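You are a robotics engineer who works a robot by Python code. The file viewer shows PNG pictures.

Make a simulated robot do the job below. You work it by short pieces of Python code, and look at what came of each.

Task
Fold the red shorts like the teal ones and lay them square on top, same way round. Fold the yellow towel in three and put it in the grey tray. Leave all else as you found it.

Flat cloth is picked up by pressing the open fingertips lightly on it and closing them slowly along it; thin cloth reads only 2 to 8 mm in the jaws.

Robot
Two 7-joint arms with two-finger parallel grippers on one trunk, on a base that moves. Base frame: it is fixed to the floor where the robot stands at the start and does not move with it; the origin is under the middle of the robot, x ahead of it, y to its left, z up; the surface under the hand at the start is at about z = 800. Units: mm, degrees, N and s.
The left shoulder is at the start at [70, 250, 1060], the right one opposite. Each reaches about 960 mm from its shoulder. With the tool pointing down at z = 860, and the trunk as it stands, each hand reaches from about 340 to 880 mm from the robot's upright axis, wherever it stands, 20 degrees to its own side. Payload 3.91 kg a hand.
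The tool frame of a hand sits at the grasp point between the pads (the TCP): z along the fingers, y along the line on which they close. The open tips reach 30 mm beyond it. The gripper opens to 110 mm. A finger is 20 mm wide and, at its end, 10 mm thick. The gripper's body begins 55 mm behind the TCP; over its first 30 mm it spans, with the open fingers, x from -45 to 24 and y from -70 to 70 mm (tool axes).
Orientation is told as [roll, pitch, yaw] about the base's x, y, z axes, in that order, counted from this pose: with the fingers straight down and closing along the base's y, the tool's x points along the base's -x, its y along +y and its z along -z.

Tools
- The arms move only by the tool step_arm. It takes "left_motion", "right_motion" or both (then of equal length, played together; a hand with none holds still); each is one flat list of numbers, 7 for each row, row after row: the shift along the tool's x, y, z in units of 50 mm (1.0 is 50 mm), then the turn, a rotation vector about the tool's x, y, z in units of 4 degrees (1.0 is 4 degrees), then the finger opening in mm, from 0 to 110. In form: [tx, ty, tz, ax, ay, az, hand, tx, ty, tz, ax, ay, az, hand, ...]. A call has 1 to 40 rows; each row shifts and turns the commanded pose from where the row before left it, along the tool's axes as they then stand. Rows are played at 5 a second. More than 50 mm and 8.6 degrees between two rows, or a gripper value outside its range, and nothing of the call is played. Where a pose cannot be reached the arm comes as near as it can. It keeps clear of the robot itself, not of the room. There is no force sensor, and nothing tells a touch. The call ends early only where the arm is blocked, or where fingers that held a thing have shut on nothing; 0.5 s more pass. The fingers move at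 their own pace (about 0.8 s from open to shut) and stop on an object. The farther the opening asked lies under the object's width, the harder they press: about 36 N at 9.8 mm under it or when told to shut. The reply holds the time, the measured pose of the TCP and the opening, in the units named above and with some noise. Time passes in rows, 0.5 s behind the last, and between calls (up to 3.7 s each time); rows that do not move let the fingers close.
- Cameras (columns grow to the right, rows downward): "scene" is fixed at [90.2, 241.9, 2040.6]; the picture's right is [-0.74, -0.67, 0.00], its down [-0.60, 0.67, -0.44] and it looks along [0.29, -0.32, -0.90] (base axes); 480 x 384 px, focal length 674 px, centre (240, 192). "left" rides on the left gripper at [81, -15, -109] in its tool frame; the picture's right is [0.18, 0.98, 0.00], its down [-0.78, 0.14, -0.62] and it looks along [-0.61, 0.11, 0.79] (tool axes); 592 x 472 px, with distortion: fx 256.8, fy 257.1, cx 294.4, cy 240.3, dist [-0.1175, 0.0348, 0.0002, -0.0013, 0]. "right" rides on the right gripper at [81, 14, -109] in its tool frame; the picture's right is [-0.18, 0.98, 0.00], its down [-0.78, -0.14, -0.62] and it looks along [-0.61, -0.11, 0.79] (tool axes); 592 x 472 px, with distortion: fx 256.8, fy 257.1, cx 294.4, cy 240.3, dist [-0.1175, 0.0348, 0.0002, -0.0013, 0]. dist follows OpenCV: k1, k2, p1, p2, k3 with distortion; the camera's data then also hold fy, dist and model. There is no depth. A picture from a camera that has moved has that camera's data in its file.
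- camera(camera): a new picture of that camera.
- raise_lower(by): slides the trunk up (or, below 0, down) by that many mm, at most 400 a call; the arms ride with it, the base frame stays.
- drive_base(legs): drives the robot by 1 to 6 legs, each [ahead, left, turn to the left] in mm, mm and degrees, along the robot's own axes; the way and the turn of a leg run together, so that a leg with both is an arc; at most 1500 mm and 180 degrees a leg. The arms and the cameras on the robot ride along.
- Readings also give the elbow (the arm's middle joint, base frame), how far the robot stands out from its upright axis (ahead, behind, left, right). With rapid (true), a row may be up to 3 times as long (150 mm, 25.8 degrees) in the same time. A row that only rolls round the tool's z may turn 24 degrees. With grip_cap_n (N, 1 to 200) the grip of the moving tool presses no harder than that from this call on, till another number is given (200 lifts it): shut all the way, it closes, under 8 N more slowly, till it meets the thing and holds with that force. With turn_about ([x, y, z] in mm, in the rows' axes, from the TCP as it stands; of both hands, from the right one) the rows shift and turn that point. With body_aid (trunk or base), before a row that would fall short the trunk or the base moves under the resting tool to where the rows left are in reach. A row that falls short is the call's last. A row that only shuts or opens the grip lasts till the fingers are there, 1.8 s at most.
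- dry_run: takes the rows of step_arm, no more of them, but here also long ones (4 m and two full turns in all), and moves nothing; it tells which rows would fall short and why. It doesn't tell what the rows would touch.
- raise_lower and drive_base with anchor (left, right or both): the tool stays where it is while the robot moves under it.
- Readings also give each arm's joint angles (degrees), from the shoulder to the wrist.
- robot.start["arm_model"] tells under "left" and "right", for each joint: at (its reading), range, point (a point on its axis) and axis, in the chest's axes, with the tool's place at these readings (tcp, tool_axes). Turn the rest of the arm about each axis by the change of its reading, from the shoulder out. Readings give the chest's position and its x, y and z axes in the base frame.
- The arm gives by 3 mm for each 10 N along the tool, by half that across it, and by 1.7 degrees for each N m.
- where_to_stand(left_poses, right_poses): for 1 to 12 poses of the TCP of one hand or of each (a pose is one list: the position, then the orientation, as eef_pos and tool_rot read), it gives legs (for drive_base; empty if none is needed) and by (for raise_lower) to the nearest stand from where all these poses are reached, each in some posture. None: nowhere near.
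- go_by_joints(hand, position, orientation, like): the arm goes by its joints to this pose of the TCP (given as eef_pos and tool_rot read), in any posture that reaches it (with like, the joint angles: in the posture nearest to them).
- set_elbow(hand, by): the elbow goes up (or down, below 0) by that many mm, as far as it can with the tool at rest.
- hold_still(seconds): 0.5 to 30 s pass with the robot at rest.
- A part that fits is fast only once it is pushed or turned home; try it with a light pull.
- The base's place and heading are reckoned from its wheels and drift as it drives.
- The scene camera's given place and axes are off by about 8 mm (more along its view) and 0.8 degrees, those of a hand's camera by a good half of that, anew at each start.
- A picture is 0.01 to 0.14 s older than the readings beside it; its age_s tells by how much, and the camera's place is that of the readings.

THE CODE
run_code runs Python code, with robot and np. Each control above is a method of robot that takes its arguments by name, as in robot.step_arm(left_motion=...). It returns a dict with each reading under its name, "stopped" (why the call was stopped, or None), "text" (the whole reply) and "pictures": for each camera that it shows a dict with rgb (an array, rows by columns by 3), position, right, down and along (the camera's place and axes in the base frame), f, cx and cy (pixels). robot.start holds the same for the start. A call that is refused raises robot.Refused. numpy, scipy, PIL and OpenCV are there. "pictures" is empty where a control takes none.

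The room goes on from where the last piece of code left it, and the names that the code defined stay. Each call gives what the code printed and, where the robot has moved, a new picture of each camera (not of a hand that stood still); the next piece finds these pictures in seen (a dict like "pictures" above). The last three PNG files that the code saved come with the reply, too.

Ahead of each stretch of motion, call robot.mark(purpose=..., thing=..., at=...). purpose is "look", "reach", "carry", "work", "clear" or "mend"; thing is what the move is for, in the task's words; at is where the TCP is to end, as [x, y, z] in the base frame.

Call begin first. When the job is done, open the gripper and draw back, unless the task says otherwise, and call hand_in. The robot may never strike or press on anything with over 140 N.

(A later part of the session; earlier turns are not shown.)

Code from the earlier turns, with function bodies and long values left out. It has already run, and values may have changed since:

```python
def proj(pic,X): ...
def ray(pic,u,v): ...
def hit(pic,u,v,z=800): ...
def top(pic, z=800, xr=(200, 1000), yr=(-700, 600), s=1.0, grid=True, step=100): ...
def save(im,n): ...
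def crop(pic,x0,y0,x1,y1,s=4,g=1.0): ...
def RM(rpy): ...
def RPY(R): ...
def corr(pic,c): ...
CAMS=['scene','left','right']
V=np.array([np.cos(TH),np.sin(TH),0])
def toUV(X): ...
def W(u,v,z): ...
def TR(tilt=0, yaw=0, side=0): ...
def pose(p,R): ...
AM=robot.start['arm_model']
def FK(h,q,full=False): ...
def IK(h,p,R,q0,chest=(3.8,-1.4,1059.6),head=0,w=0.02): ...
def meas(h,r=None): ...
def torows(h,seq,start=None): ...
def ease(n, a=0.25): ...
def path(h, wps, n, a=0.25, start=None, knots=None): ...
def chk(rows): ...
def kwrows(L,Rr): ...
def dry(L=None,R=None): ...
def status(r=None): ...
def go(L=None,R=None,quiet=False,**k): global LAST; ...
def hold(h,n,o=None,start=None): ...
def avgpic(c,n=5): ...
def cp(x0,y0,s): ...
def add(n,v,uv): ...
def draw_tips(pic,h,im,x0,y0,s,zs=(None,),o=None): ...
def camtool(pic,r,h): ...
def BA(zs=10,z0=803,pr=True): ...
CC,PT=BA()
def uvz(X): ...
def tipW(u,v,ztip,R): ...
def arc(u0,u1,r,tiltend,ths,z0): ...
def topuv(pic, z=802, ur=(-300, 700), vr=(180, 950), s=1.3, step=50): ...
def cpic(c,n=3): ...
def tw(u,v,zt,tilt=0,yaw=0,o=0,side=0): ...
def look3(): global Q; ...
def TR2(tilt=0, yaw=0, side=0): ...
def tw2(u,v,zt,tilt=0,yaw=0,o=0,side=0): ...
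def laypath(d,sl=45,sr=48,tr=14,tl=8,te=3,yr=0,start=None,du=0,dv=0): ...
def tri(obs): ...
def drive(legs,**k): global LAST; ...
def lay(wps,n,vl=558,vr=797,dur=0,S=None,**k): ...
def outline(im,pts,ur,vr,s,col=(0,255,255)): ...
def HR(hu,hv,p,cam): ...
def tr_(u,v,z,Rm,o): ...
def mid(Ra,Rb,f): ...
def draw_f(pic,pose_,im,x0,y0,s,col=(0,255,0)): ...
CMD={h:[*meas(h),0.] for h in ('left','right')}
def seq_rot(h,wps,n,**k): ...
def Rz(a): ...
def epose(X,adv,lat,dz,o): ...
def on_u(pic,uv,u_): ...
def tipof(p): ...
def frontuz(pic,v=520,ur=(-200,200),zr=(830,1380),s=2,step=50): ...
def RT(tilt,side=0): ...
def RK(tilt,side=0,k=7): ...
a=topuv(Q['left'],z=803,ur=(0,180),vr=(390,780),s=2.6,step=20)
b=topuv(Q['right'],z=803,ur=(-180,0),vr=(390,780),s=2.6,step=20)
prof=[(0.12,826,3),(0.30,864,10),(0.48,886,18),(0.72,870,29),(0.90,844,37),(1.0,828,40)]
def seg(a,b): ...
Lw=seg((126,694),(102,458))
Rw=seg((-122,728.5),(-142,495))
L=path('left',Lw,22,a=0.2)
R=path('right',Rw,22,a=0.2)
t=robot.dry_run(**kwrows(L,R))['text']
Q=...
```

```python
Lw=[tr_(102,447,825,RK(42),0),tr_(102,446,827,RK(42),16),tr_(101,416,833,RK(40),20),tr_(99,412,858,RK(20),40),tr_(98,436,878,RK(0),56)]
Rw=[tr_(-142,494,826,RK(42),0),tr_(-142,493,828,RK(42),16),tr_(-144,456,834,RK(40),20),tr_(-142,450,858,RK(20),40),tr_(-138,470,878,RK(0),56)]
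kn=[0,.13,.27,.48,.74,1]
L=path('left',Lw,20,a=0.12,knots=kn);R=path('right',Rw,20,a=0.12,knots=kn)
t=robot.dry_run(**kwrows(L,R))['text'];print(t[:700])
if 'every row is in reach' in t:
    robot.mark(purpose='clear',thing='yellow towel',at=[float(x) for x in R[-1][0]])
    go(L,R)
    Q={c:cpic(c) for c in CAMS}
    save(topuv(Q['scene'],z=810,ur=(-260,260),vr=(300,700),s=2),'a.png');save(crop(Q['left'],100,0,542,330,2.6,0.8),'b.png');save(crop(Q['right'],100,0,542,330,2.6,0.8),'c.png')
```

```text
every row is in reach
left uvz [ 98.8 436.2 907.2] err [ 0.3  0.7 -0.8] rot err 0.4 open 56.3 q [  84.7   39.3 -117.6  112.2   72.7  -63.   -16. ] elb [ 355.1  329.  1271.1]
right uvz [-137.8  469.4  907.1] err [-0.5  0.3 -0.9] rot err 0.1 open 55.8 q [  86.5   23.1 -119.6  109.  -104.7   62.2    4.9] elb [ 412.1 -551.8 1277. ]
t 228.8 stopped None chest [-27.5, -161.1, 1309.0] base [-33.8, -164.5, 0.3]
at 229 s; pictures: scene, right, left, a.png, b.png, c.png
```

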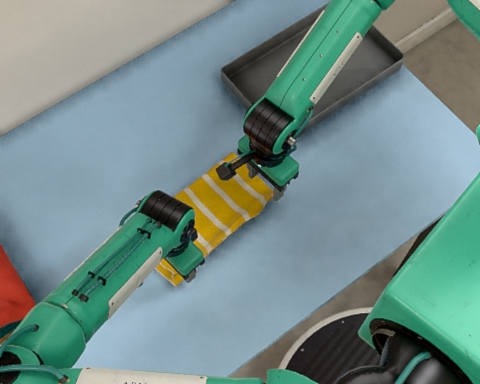

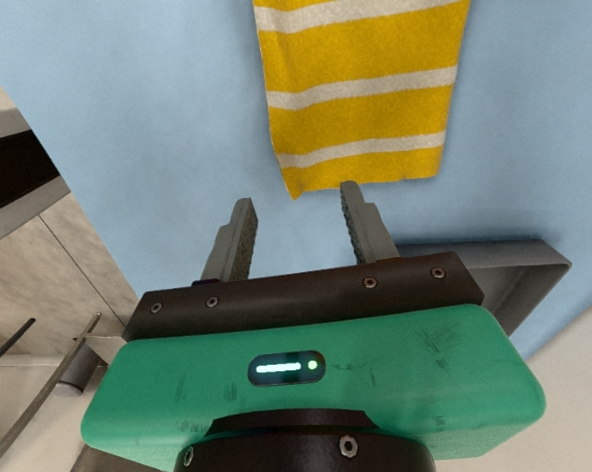

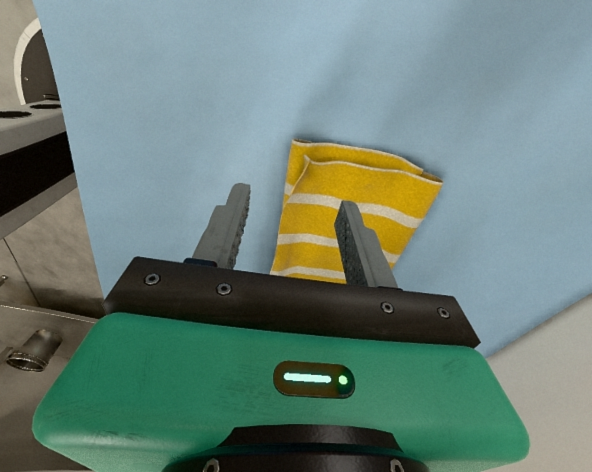

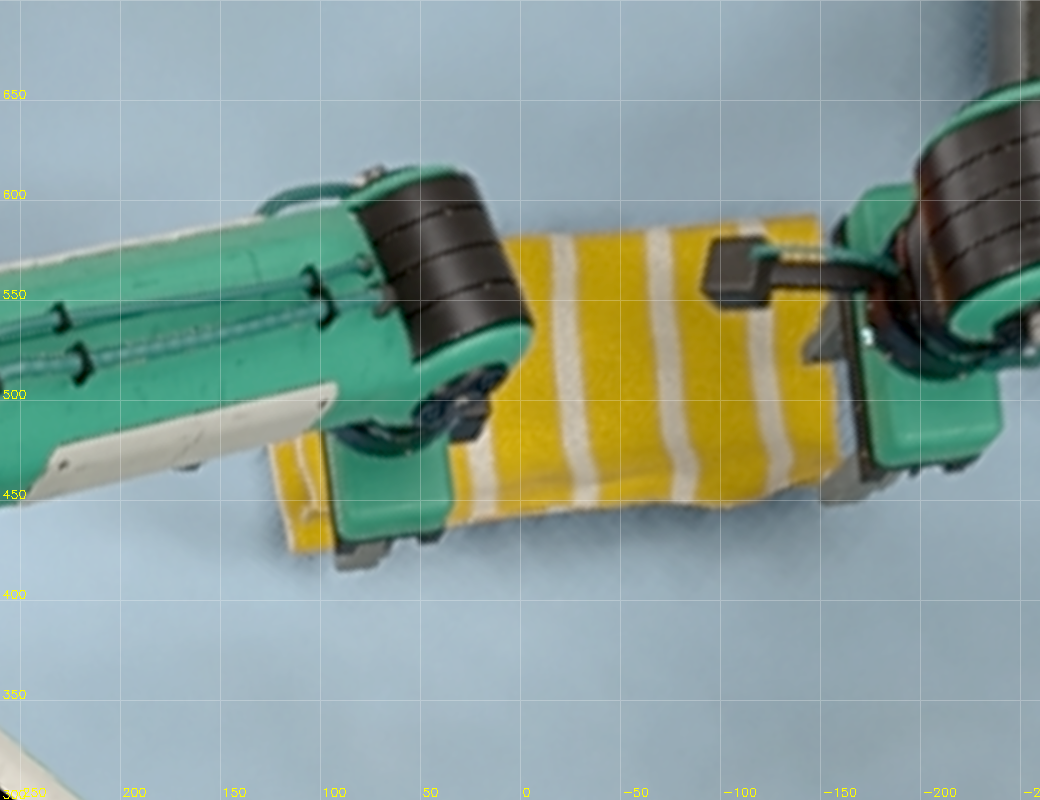

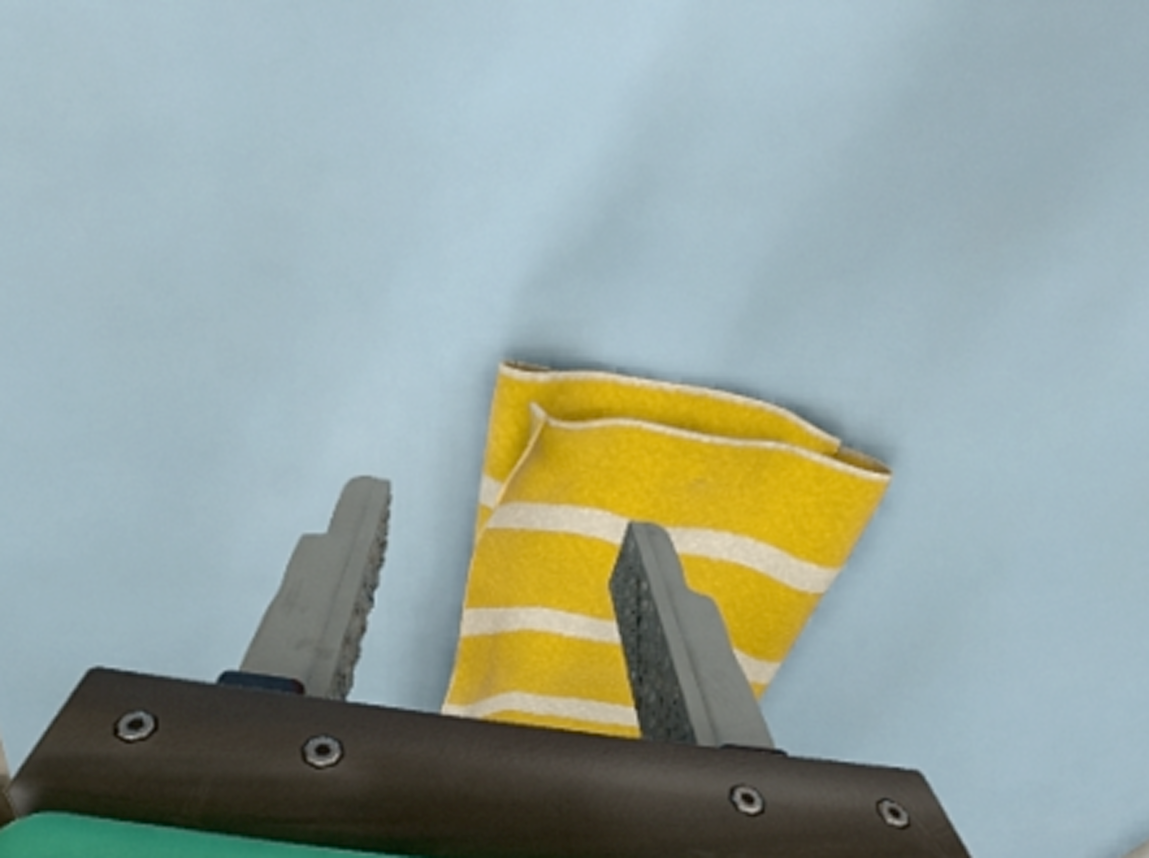

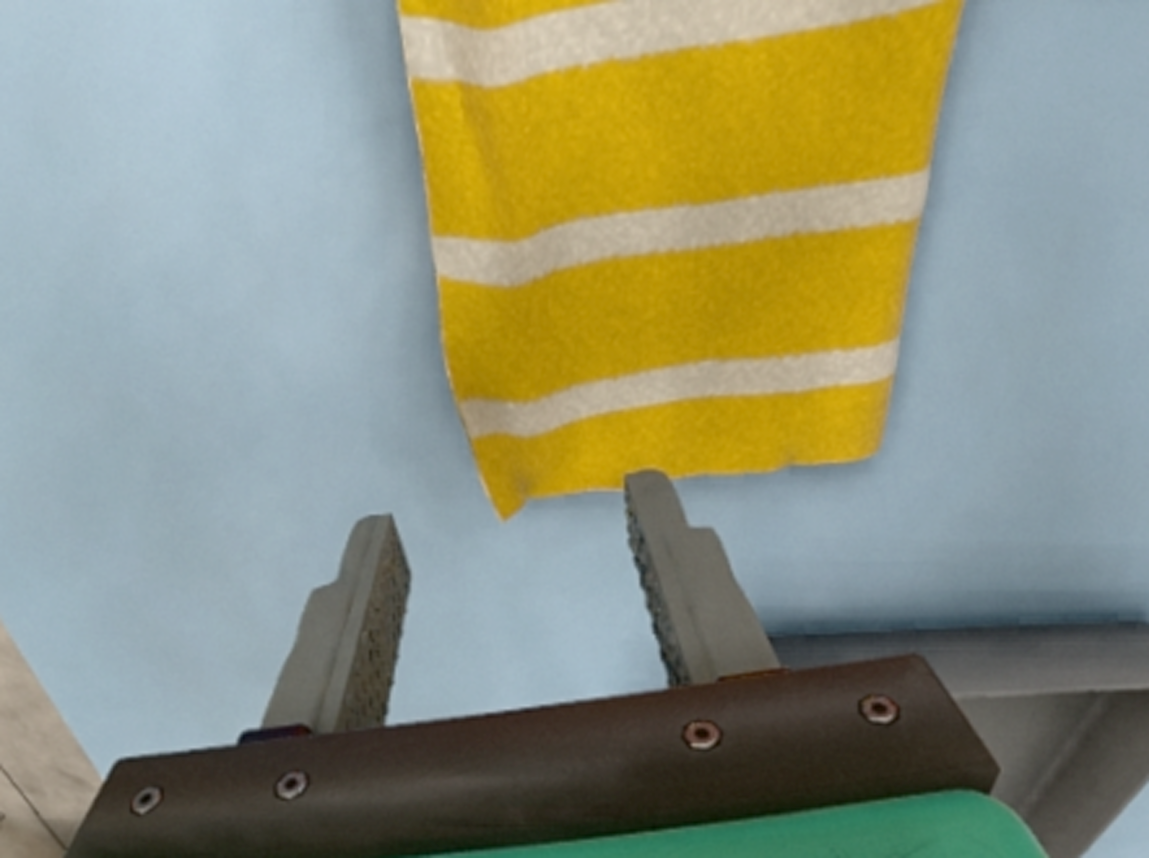

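```python
a=topuv(Q['left'],z=810,ur=(-20,160),vr=(390,620),s=3,step=20);b=topuv(Q['right'],z=810,ur=(-190,-10),vr=(390,620),s=3,step=20)
save(np.hstack([a,b]),'a.png')
save(topuv(Q['scene'],z=840,ur=(-640,-180),vr=(480,830),s=2.2,step=20),'b.png')
S0=corr(robot.start['pictures']['scene'],CC['scene'])
save(np.vstack([topuv(S0,z=840,ur=(-640,-180),vr=(480,830),s=2,step=20),topuv(S0,z=803,ur=(-640,-180),vr=(480,830),s=2,step=20)]),'c.png')
B=cp(100,0,2.6)
for nm,c,xy in [('tray rim near-left','right',(999,770))]: pass
print(uvz(hit(Q['right'],572,263,840)),uvz(hit(Q['right'],400,263,840)))
```

```text
[-248.1  766.6  840. ] [-233.1  568.1  840. ]
at 229 s; pictures: a.png, b.png, c.png
```

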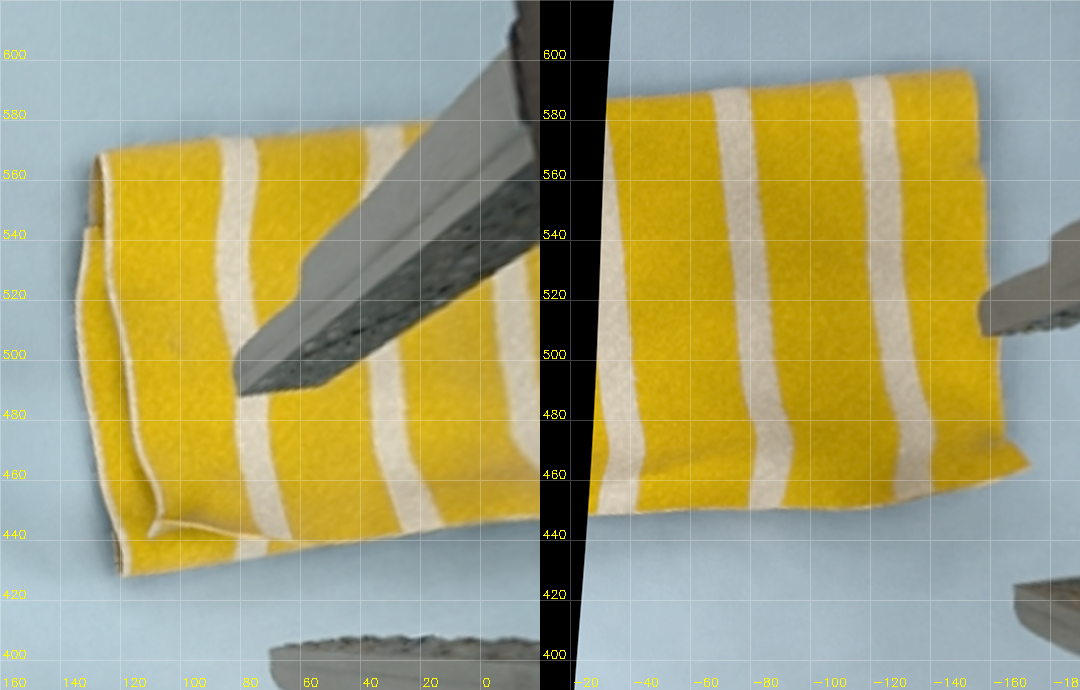

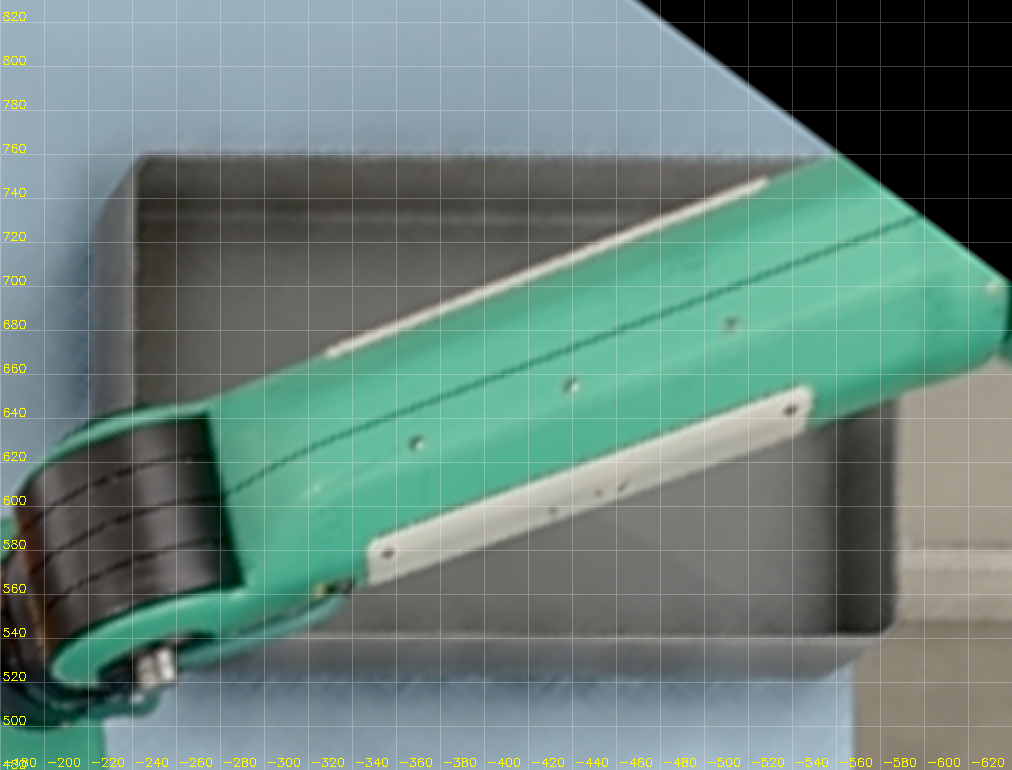

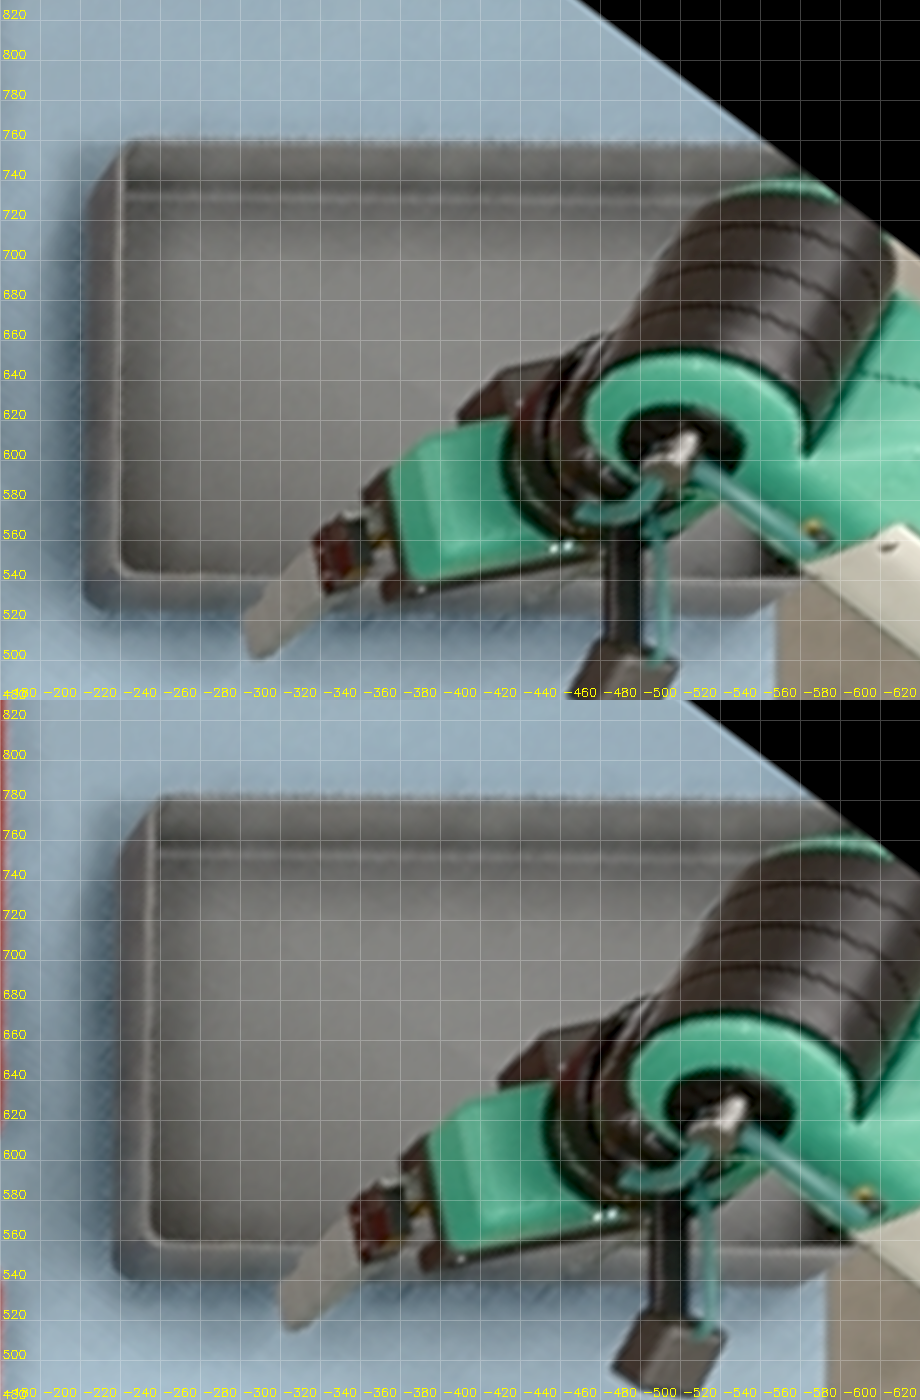

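```python
Lw=[tr_(86,447,838,RK(2),46),tr_(84,449,812,RK(3),44),tr_(84,449,799,RK(3),44)]
Rw=[tr_(-129,469,838,RK(2),46),tr_(-128,469,814,RK(3),44),tr_(-128,469,802,RK(3),44)]
kn=[0,.42,.76,1]
L=path('left',Lw,10,a=0.3,knots=kn);R=path('right',Rw,10,a=0.3,knots=kn)
t=robot.dry_run(**kwrows(L,R))['text'];print(t[:700])
if 'every row is in reach' in t:
    robot.mark(purpose='reach',thing='yellow towel',at=[float(x) for x in R[-1][0]])
    go(L,R)
    Q={c:cpic(c) for c in ('left','right')}
    save(np.hstack([crop(Q['left'],200,100,400,280,3,0.8),crop(Q['right'],200,100,400,280,3,0.8)]),'b.png')
```

```text
every row is in reach
left uvz [ 83.6 448.2 829.5] err [ 0.7 -0.3  0.5] rot err 0.2 open 44.3 q [  77.1   33.7 -119.7  104.    64.1  -57.1  -12.8] elb [ 368.1  297.1 1222.9]
right uvz [-127.4  466.8  832.4] err [-0.5  0.9  0.4] rot err 0.1 open 43.8 q [  78.9   19.3 -122.4  102.2 -114.3   58.6    8.3] elb [ 412.  -527.  1224.9]
t 231.1 stopped None chest [-28.1, -161.3, 1309.2] base [-33.8, -164.5, 0.3]
at 231 s; pictures: scene, right, left, b.png
```

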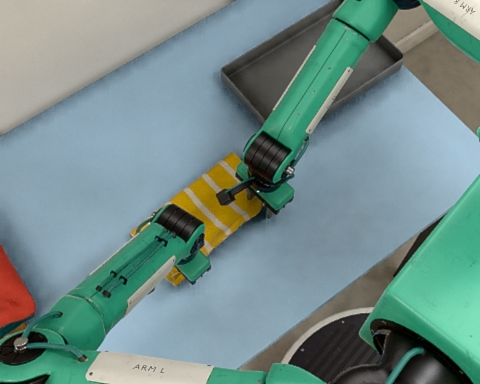

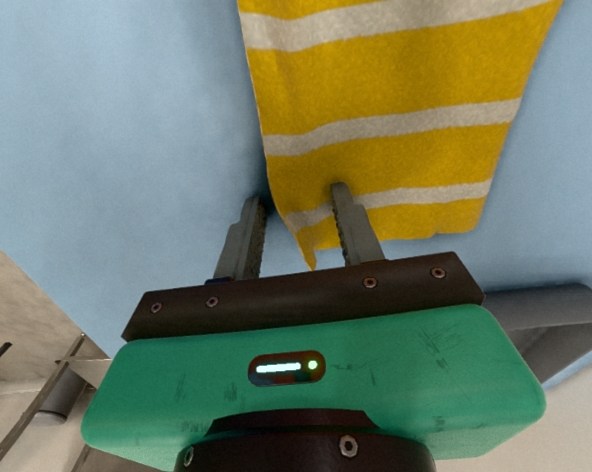

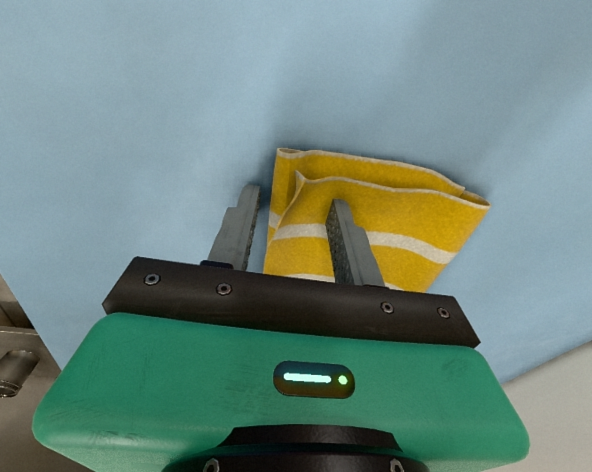

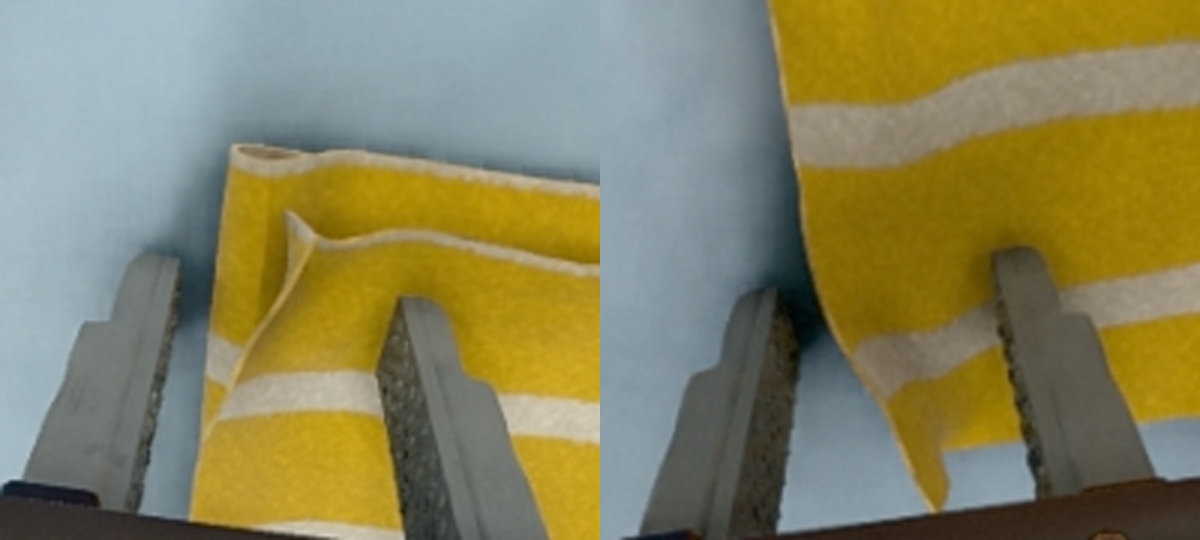

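```python
du,dv=17*np.sin(np.radians(7)),17*np.cos(np.radians(7))
L=path('left',[tr_(84+du*.1,449+dv*.1,797.5,RK(3),40),tr_(84+du,449+dv,797,RK(3),0)],10,a=0.02,knots=[0,0.1,1])
R=path('right',[tr_(-128+du*.1,469+dv*.1,800.5,RK(3),40),tr_(-128+du,469+dv,800,RK(3),0)],10,a=0.02,knots=[0,0.1,1])
L+=hold('left',1,0,start=L[-1]);R+=hold('right',1,0,start=R[-1])
r=go(L,R)
Q={c:cpic(c,4) for c in ('left','right')}
save(np.hstack([crop(Q['left'],220,110,380,270,4,0.7),crop(Q['right'],220,110,380,270,4,0.7)]),'b.png')
```

```text
left uvz [ 84.3 464.8 830.2] err [ 0.2 -1.6  3.2] rot err 0.3 open 4.6 q [  77.2   32.7 -118.9  101.1   66.   -56.9  -15.3] elb [ 371.9  291.1 1223. ]
right uvz [-123.9  482.1  833. ] err [-1.7  2.6  3. ] rot err 0.3 open 7.3 q [  79.    19.1 -121.8   99.7 -112.8   58.1    5.5] elb [ 412.7 -525.1 1226. ]
t 233.5 stopped None chest [-30.1, -161.2, 1309.1] base [-33.8, -164.5, 0.3]
at 234 s; pictures: scene, right, left, b.png
```

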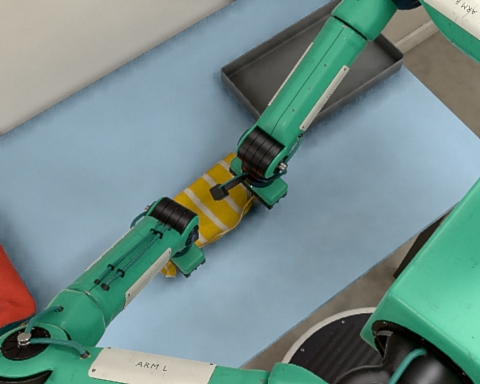

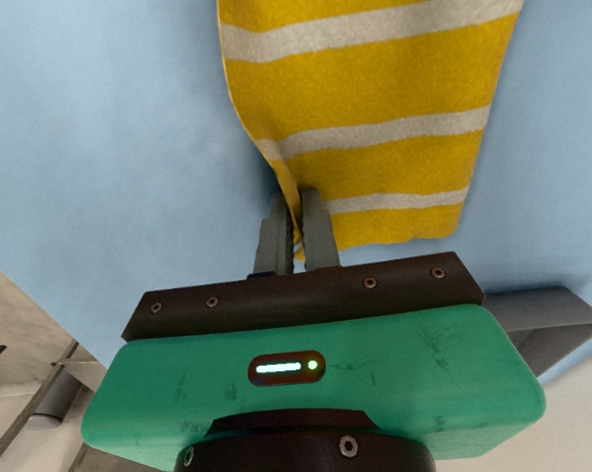

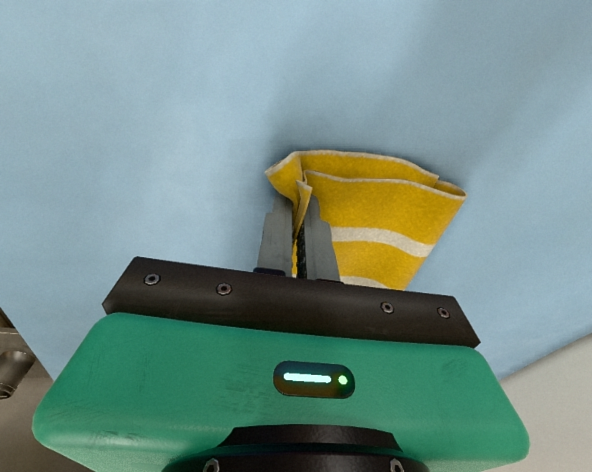

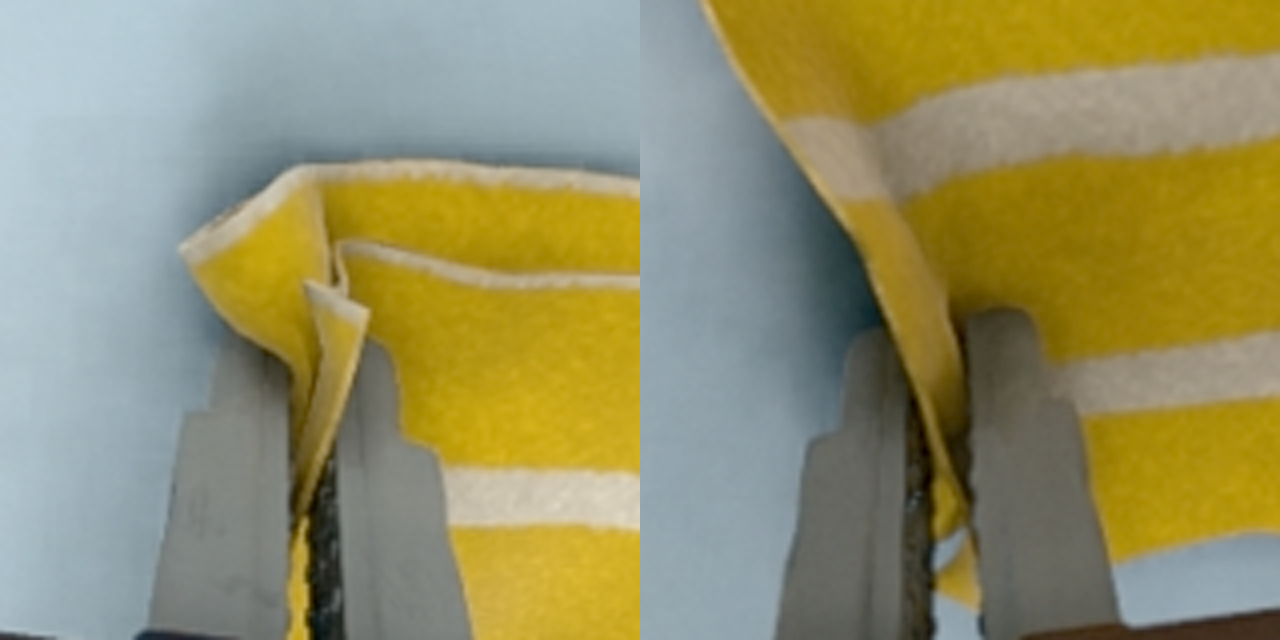

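```python
l0=uvz(tipof(CMD['left']));r0=uvz(tipof(CMD['right']));print(l0,r0)
c0=(l0+r0)/2;half=np.linalg.norm((l0-r0)[:2])/2;k0=np.degrees(np.arctan2(r0[1]-l0[1],l0[0]-r0[0]));print(c0,half,k0)
def pair(u,v,z,tilt,k,o=0,hf=None,dz=0):
    # both tips about a centre; k: turn of the packet (deg), 7 as it was picked
    hf=hf or half;a=np.radians(k0+(k-7));d=np.array([np.cos(a),-np.sin(a)])*hf
    return tr_(u+d[0],v+d[1],z-1.5,RK(tilt,0,k),o),tr_(u-d[0],v-d[1],z+1.5+dz,RK(tilt,0,k),o)
def both(ps,n,**k): return path('left',[p[0] for p in ps],n,**k),path('right',[p[1] for p in ps],n,**k)
ps=[pair(c0[0]+1,c0[1]+12,825,4,7),pair(c0[0]+5,c0[1]+55,880,4,7),pair(c0[0]+2,c0[1]+90,945,2,6)]
L,R=both(ps,12,a=0.3)
t=robot.dry_run(**kwrows(L,R))['text'];print(t[:700])
if 'every row is in reach' in t:
    robot.mark(purpose='carry',thing='yellow towel',at=[float(x) for x in R[-1][0]])
    go(L,R)
    Q={c:cpic(c) for c in CAMS}
    save(crop(Q['scene'],80,80,330,300,4,0.9),'a.png');save(np.hstack([crop(Q['left'],200,60,400,300,3,0.7),crop(Q['right'],200,60,400,300,3,0.7)]),'b.png')
```

```text
[ 86.1 465.9 797. ] [-125.9  485.9  800. ]
[-19.9 475.9 798.5] 106.47065323364932 5.389311759973378
every row is in reach
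left uvz [ 89.  557.1 972.6] err [ 0.5  0.8 -0.9] rot err 0.6 open 3.3 q [  89.4   31.5 -111.2   95.8   84.9  -67.3  -29.1] elb [ 386.8  282.  1301. ]
right uvz [-123.6  572.3  975. ] err [-0.5  0.8 -1.5] rot err 0.1 open 2.6 q [  91.8   23.5 -114.3   97.4  -94.    66.    -9.6] elb [ 412.  -552.8 1316. ]
t 236.4 stopped None chest [-26.9, -161.3, 1311.9] base [-33.8, -164.5, 0.3]
at 236 s; pictures: scene, right, left, a.png, b.png
```

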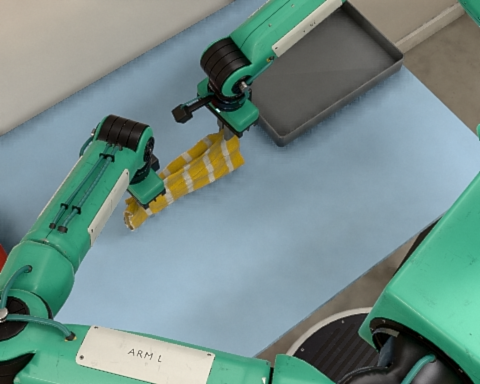

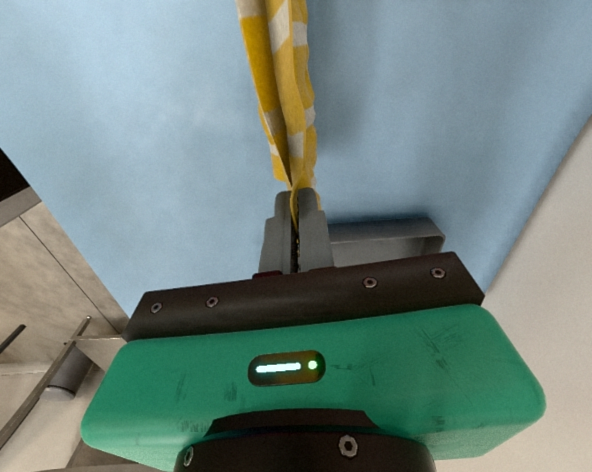

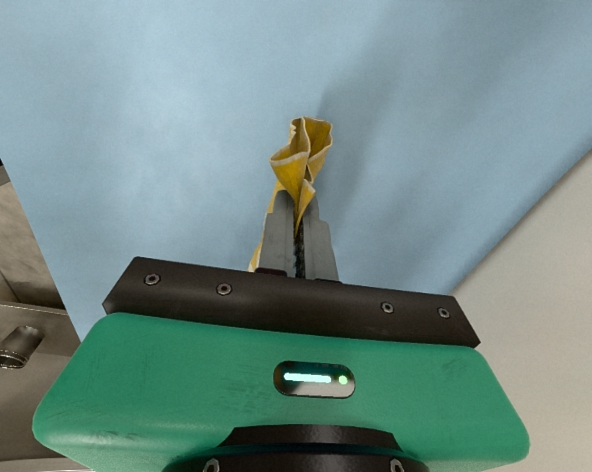

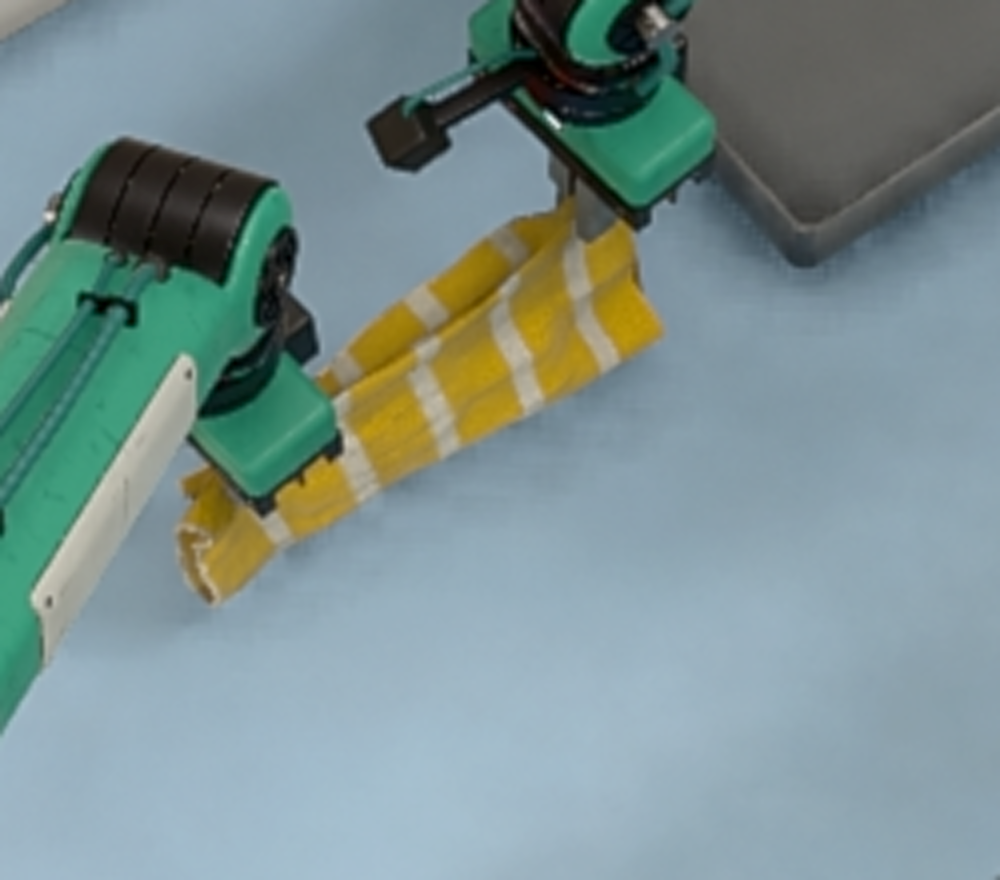

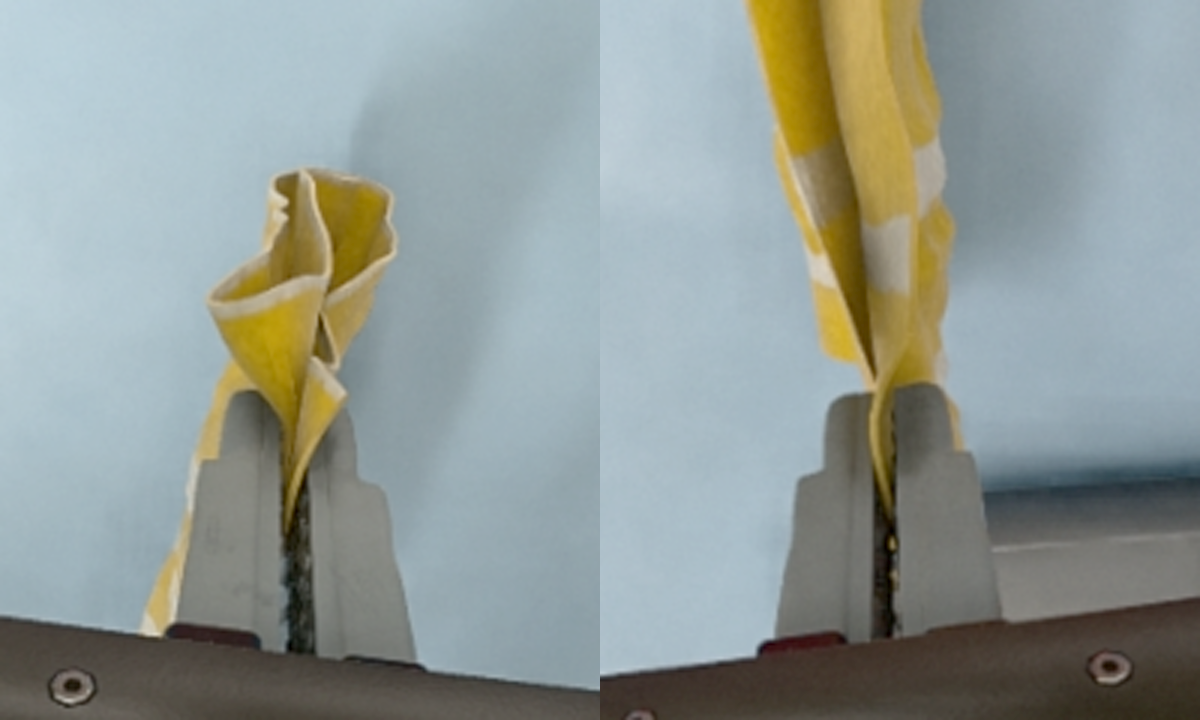

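```python
A=cp(80,80,4);B=cp(200,60,3)
r=tri([(Q['scene'],A(215,602)),(Q['left'],B(290,172))]);print(uvz(r[0]),r[1])
for v_ in (545,555,565,575,585):
    o,d=ray(Q['scene'],*A(662,330));X=o+d*(v_-o@V)/(d@V);print(v_,uvz(X))
save(topuv(Q['right'],z=840,ur=(-400,-150),vr=(480,830),s=2.2,step=20),'b.png')
uc=-416
ps=[pair(-110,610,985,8,4),pair(-290,690,990,18,1),pair(uc,730,975,24,0)]
L,R=both(ps,18,a=0.35)
ps2=[pair(uc,722,925,25,0),pair(uc,680,886,27,0),pair(uc,642,848,29,0),pair(uc,616,825,30,0)]
L2=path('left',[p[0] for p in ps2],14,start=L[-1]);R2=path('right',[p[1] for p in ps2],14,start=R[-1])
print(robot.dry_run(**kwrows(L+L2,R+R2))['text'][:1500])
```

```text
[119.8 554.4 841.1] [1.7, 1.7]
545 [-146.6  545.   835.3]
555 [-154.6  555.   811.4]
565 [-162.5  565.   787.4]
575 [-170.5  575.   763.5]
585 [-178.5  585.   739.5]
left hand would fall short: row 16, 17, 18, 22 (row 16: joint 2 at its end (1 is at the shoulder); short by 5.0 mm and 0.0 degrees; another posture of the arm reaches the last pose; with body_aid the robot looks for a place from which the rows are in reach)
at 238 s; pictures: scene, b.png
```

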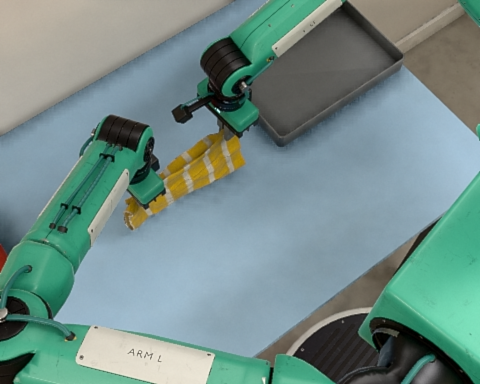

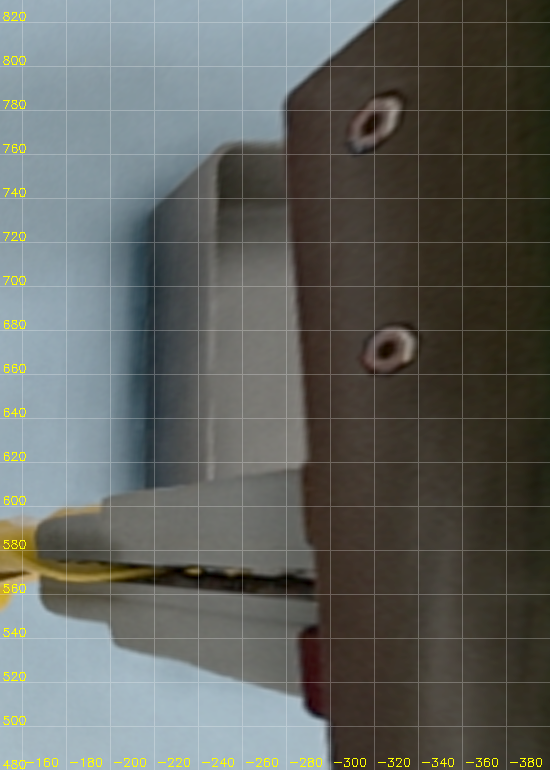

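```python
status()
Q={c:cpic(c) for c in CAMS}
save(np.hstack([crop(Q['left'],200,60,400,300,3,0.7),crop(Q['right'],200,60,400,300,3,0.7)]),'b.png')
A=cp(80,80,4);B=cp(200,60,3)
r=tri([(Q['scene'],A(662,330)),(Q['right'],B(222,355))]);print('right bottom corner',uvz(r[0]),r[1])
print(AM['left']['range'])
uc=-416
for t0,v0,z0 in [(30,725,965),(35,725,960),(35,715,955),(40,725,955)]:
    ps=[pair(-110,610,985,10,4),pair(-290,680,990,t0-8,1),pair(uc,v0,z0,t0,0)]
    L,R=both(ps,18,a=0.35)
    ps2=[pair(uc,v0-6,922,t0,0),pair(uc,680,886,t0,0),pair(uc,642,848,t0,0),pair(uc,616,825,t0,0)]
    L2=path('left',[p[0] for p in ps2],14,start=L[-1]);R2=path('right',[p[1] for p in ps2],14,start=R[-1])
    print(t0,v0,z0,robot.dry_run(**kwrows(L+L2,R+R2))['text'][:260])
```

```text
left uvz [ 89.  557.1 972.6] err [ 0.5  0.8 -0.9] rot err 0.6 open 3.3 q [  89.4   31.5 -111.2   95.8   84.9  -67.3  -29.1] elb [ 386.8  282.  1301. ]
right uvz [-123.6  572.3  975. ] err [-0.5  0.8 -1.5] rot err 0.1 open 2.6 q [  91.8   23.5 -114.3   97.4  -94.    66.    -9.6] elb [ 412.  -552.8 1316. ]
t 236.4 stopped None chest [-26.9, -161.3, 1311.9] base [-33.8, -164.5, 0.3]
right bottom corner [-153.8  550.4  826.2] [4.0, 4.0]
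[[-66.0, 170.0], [-23.0, 147.0], [-147.0, 147.0], [2.0, 144.0], [-164.0, 164.0], [-115.0, 115.0], [-172.0, 172.0]]
30 725 965 left hand would fall short: row 18, 19, 20, 21, 22 (row 18: joint 2 at its end (1 is at the shoulder); short by 8.0 mm and 0.0 degrees; another posture of the arm reaches the last pose; with body_aid the robot looks for a place from which the rows are in reach
35 725 960 left hand would fall short: row 20, 21, 22 (row 20: the arm would meet the robot's body; short by 9.0 mm and 0.0 degrees; another posture of the arm reaches the last pose; with body_aid the robot looks for a place from which the rows are in reach)
35 715 955 every row is in reach
40 725 955 every row is in reach
at 238 s; pictures: scene, b.png
```

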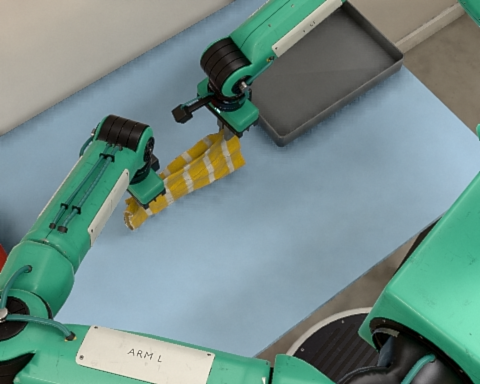

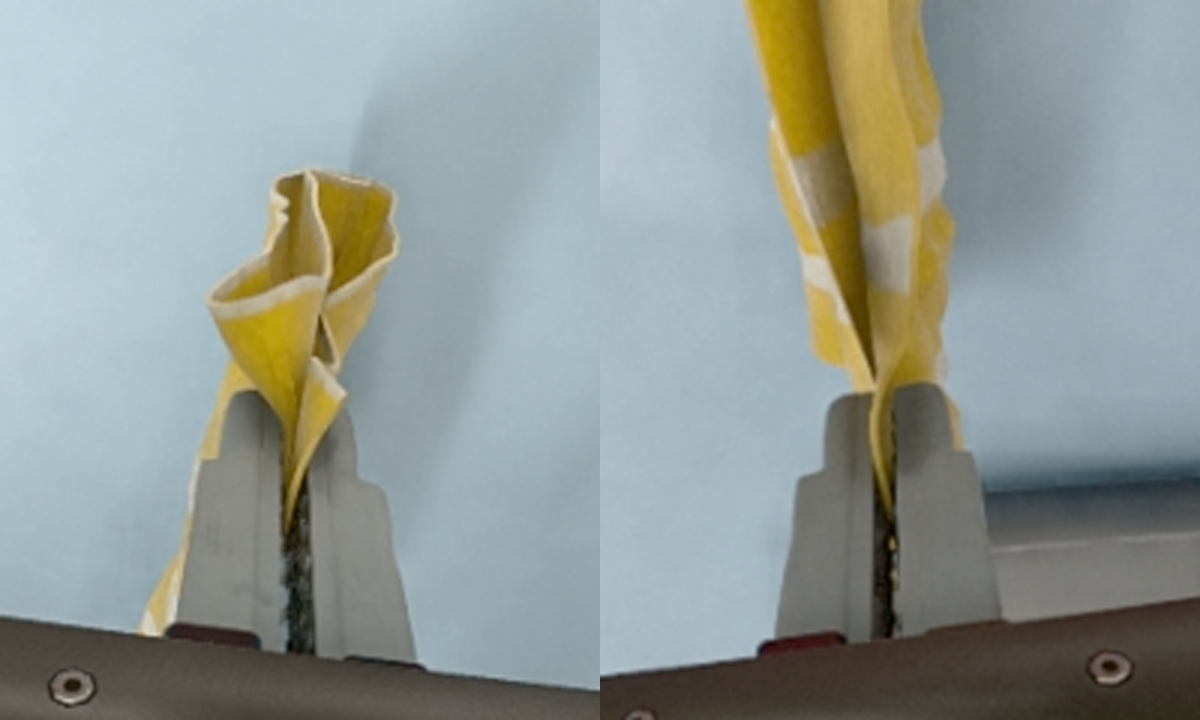

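```python
Q={c:cpic(c,8) for c in CAMS}
save(crop(Q['right'],255,140,335,260,9,0.7),'a.png')
save(crop(Q['scene'],190,110,260,185,13,0.9),'b.png')
```

```text
at 238 s; pictures: a.png, b.png
```

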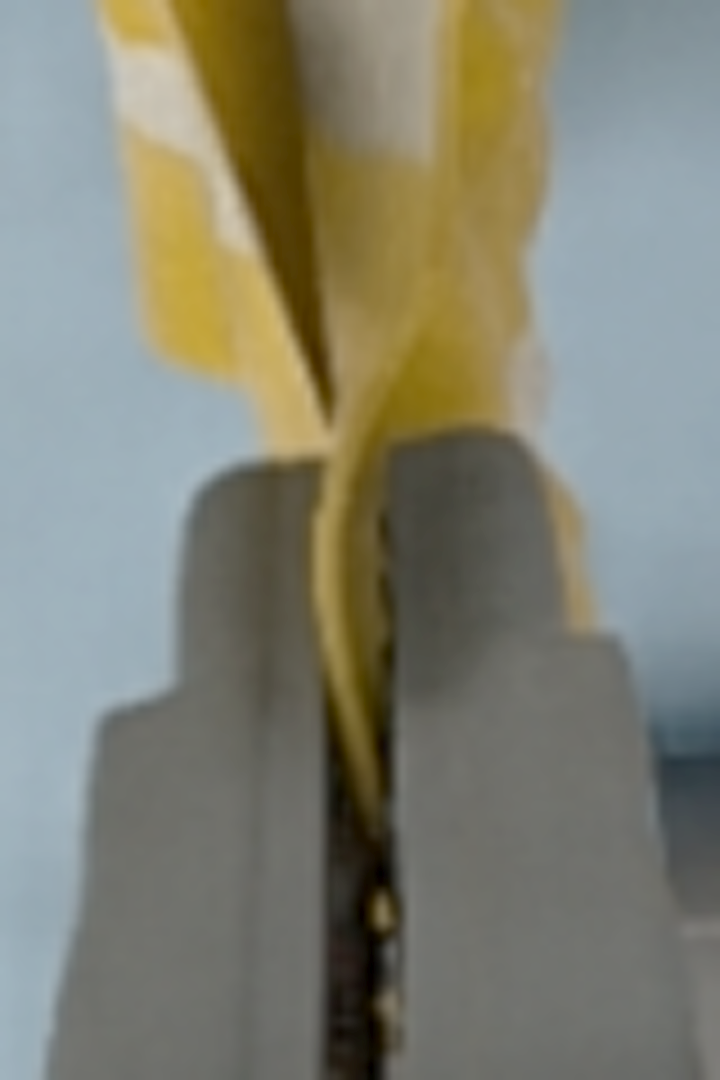

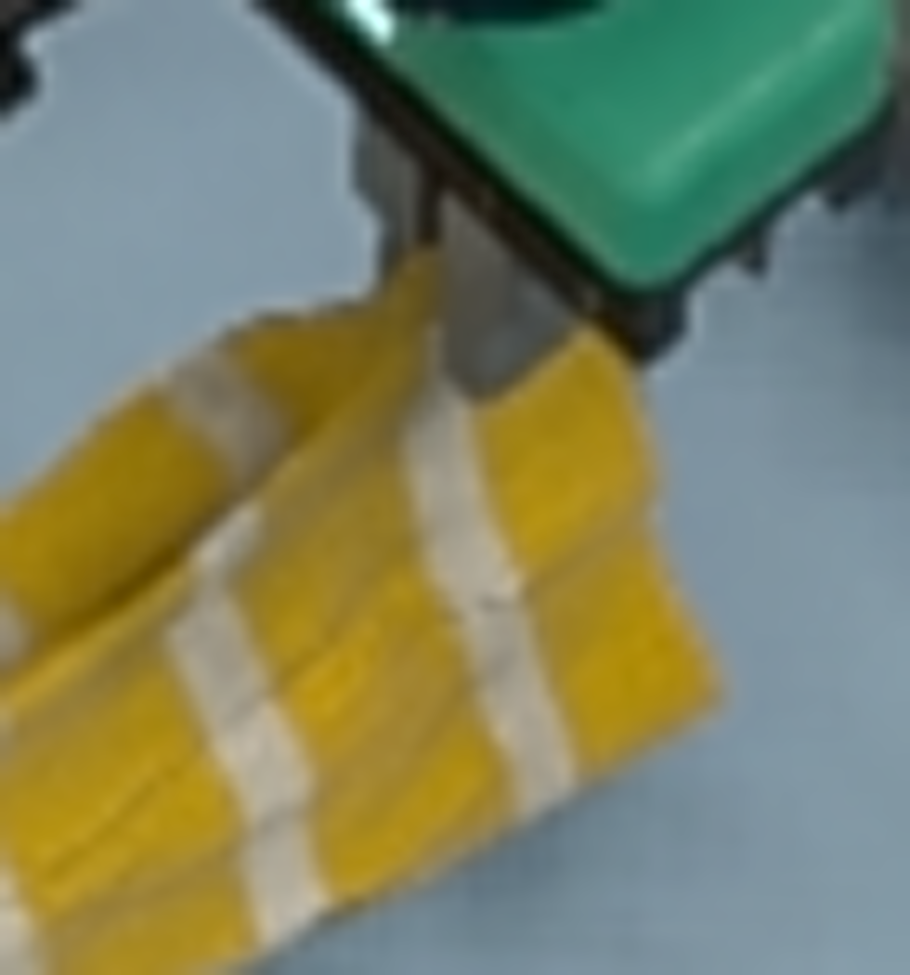

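```python
uc=-416
ps=[pair(-70,590,982,10,5),pair(-260,665,995,28,2),pair(uc,716,978,40,0)]
L,R=both(ps,20,a=0.4)
ps2=[pair(uc,714,926,40,0),pair(uc,678,888,39,0),pair(uc,642,850,37,0),pair(uc,614,826,35,0)]
L2=path('left',[p[0] for p in ps2],14,start=L[-1]);R2=path('right',[p[1] for p in ps2],14,start=R[-1])
t=robot.dry_run(**kwrows(L+L2,R+R2))['text'];print(t[:400])
if 'every row is in reach' in t:
    robot.mark(purpose='carry',thing='yellow towel',at=[float(x) for x in R2[-1][0]])
    go(L,R)
    Q={c:cpic(c) for c in CAMS}
    save(crop(Q['scene'],180,0,440,200,4,0.9),'a.png');save(crop(Q['left'],100,40,500,320,2.6,0.7),'b.png');save(crop(Q['right'],100,0,500,320,2.6,0.7),'c.png')
```

```text
every row is in reach
left uvz [-307.9  701.3 1000. ] err [1.9 1.3 0.5] rot err 0.3 open 3.4 q [  83.2  -21.9 -110.9   53.9   53.2  -59.8   -6.7] elb [ 397.9  -77.  1264.1]
right uvz [-520.9  692.9 1001.6] err [-0.5  1.6 -0.9] rot err 0.2 open 2.6 q [  93.2   73.9 -119.5  106.7 -140.4   42.9  -17.3] elb [ 167.  -791.1 1311.9]
t 243.3 stopped None chest [-27.7, -165.1, 1313.9] base [-33.8, -164.5, 0.3]
at 243 s; pictures: scene, right, left, a.png, b.png, c.png
```

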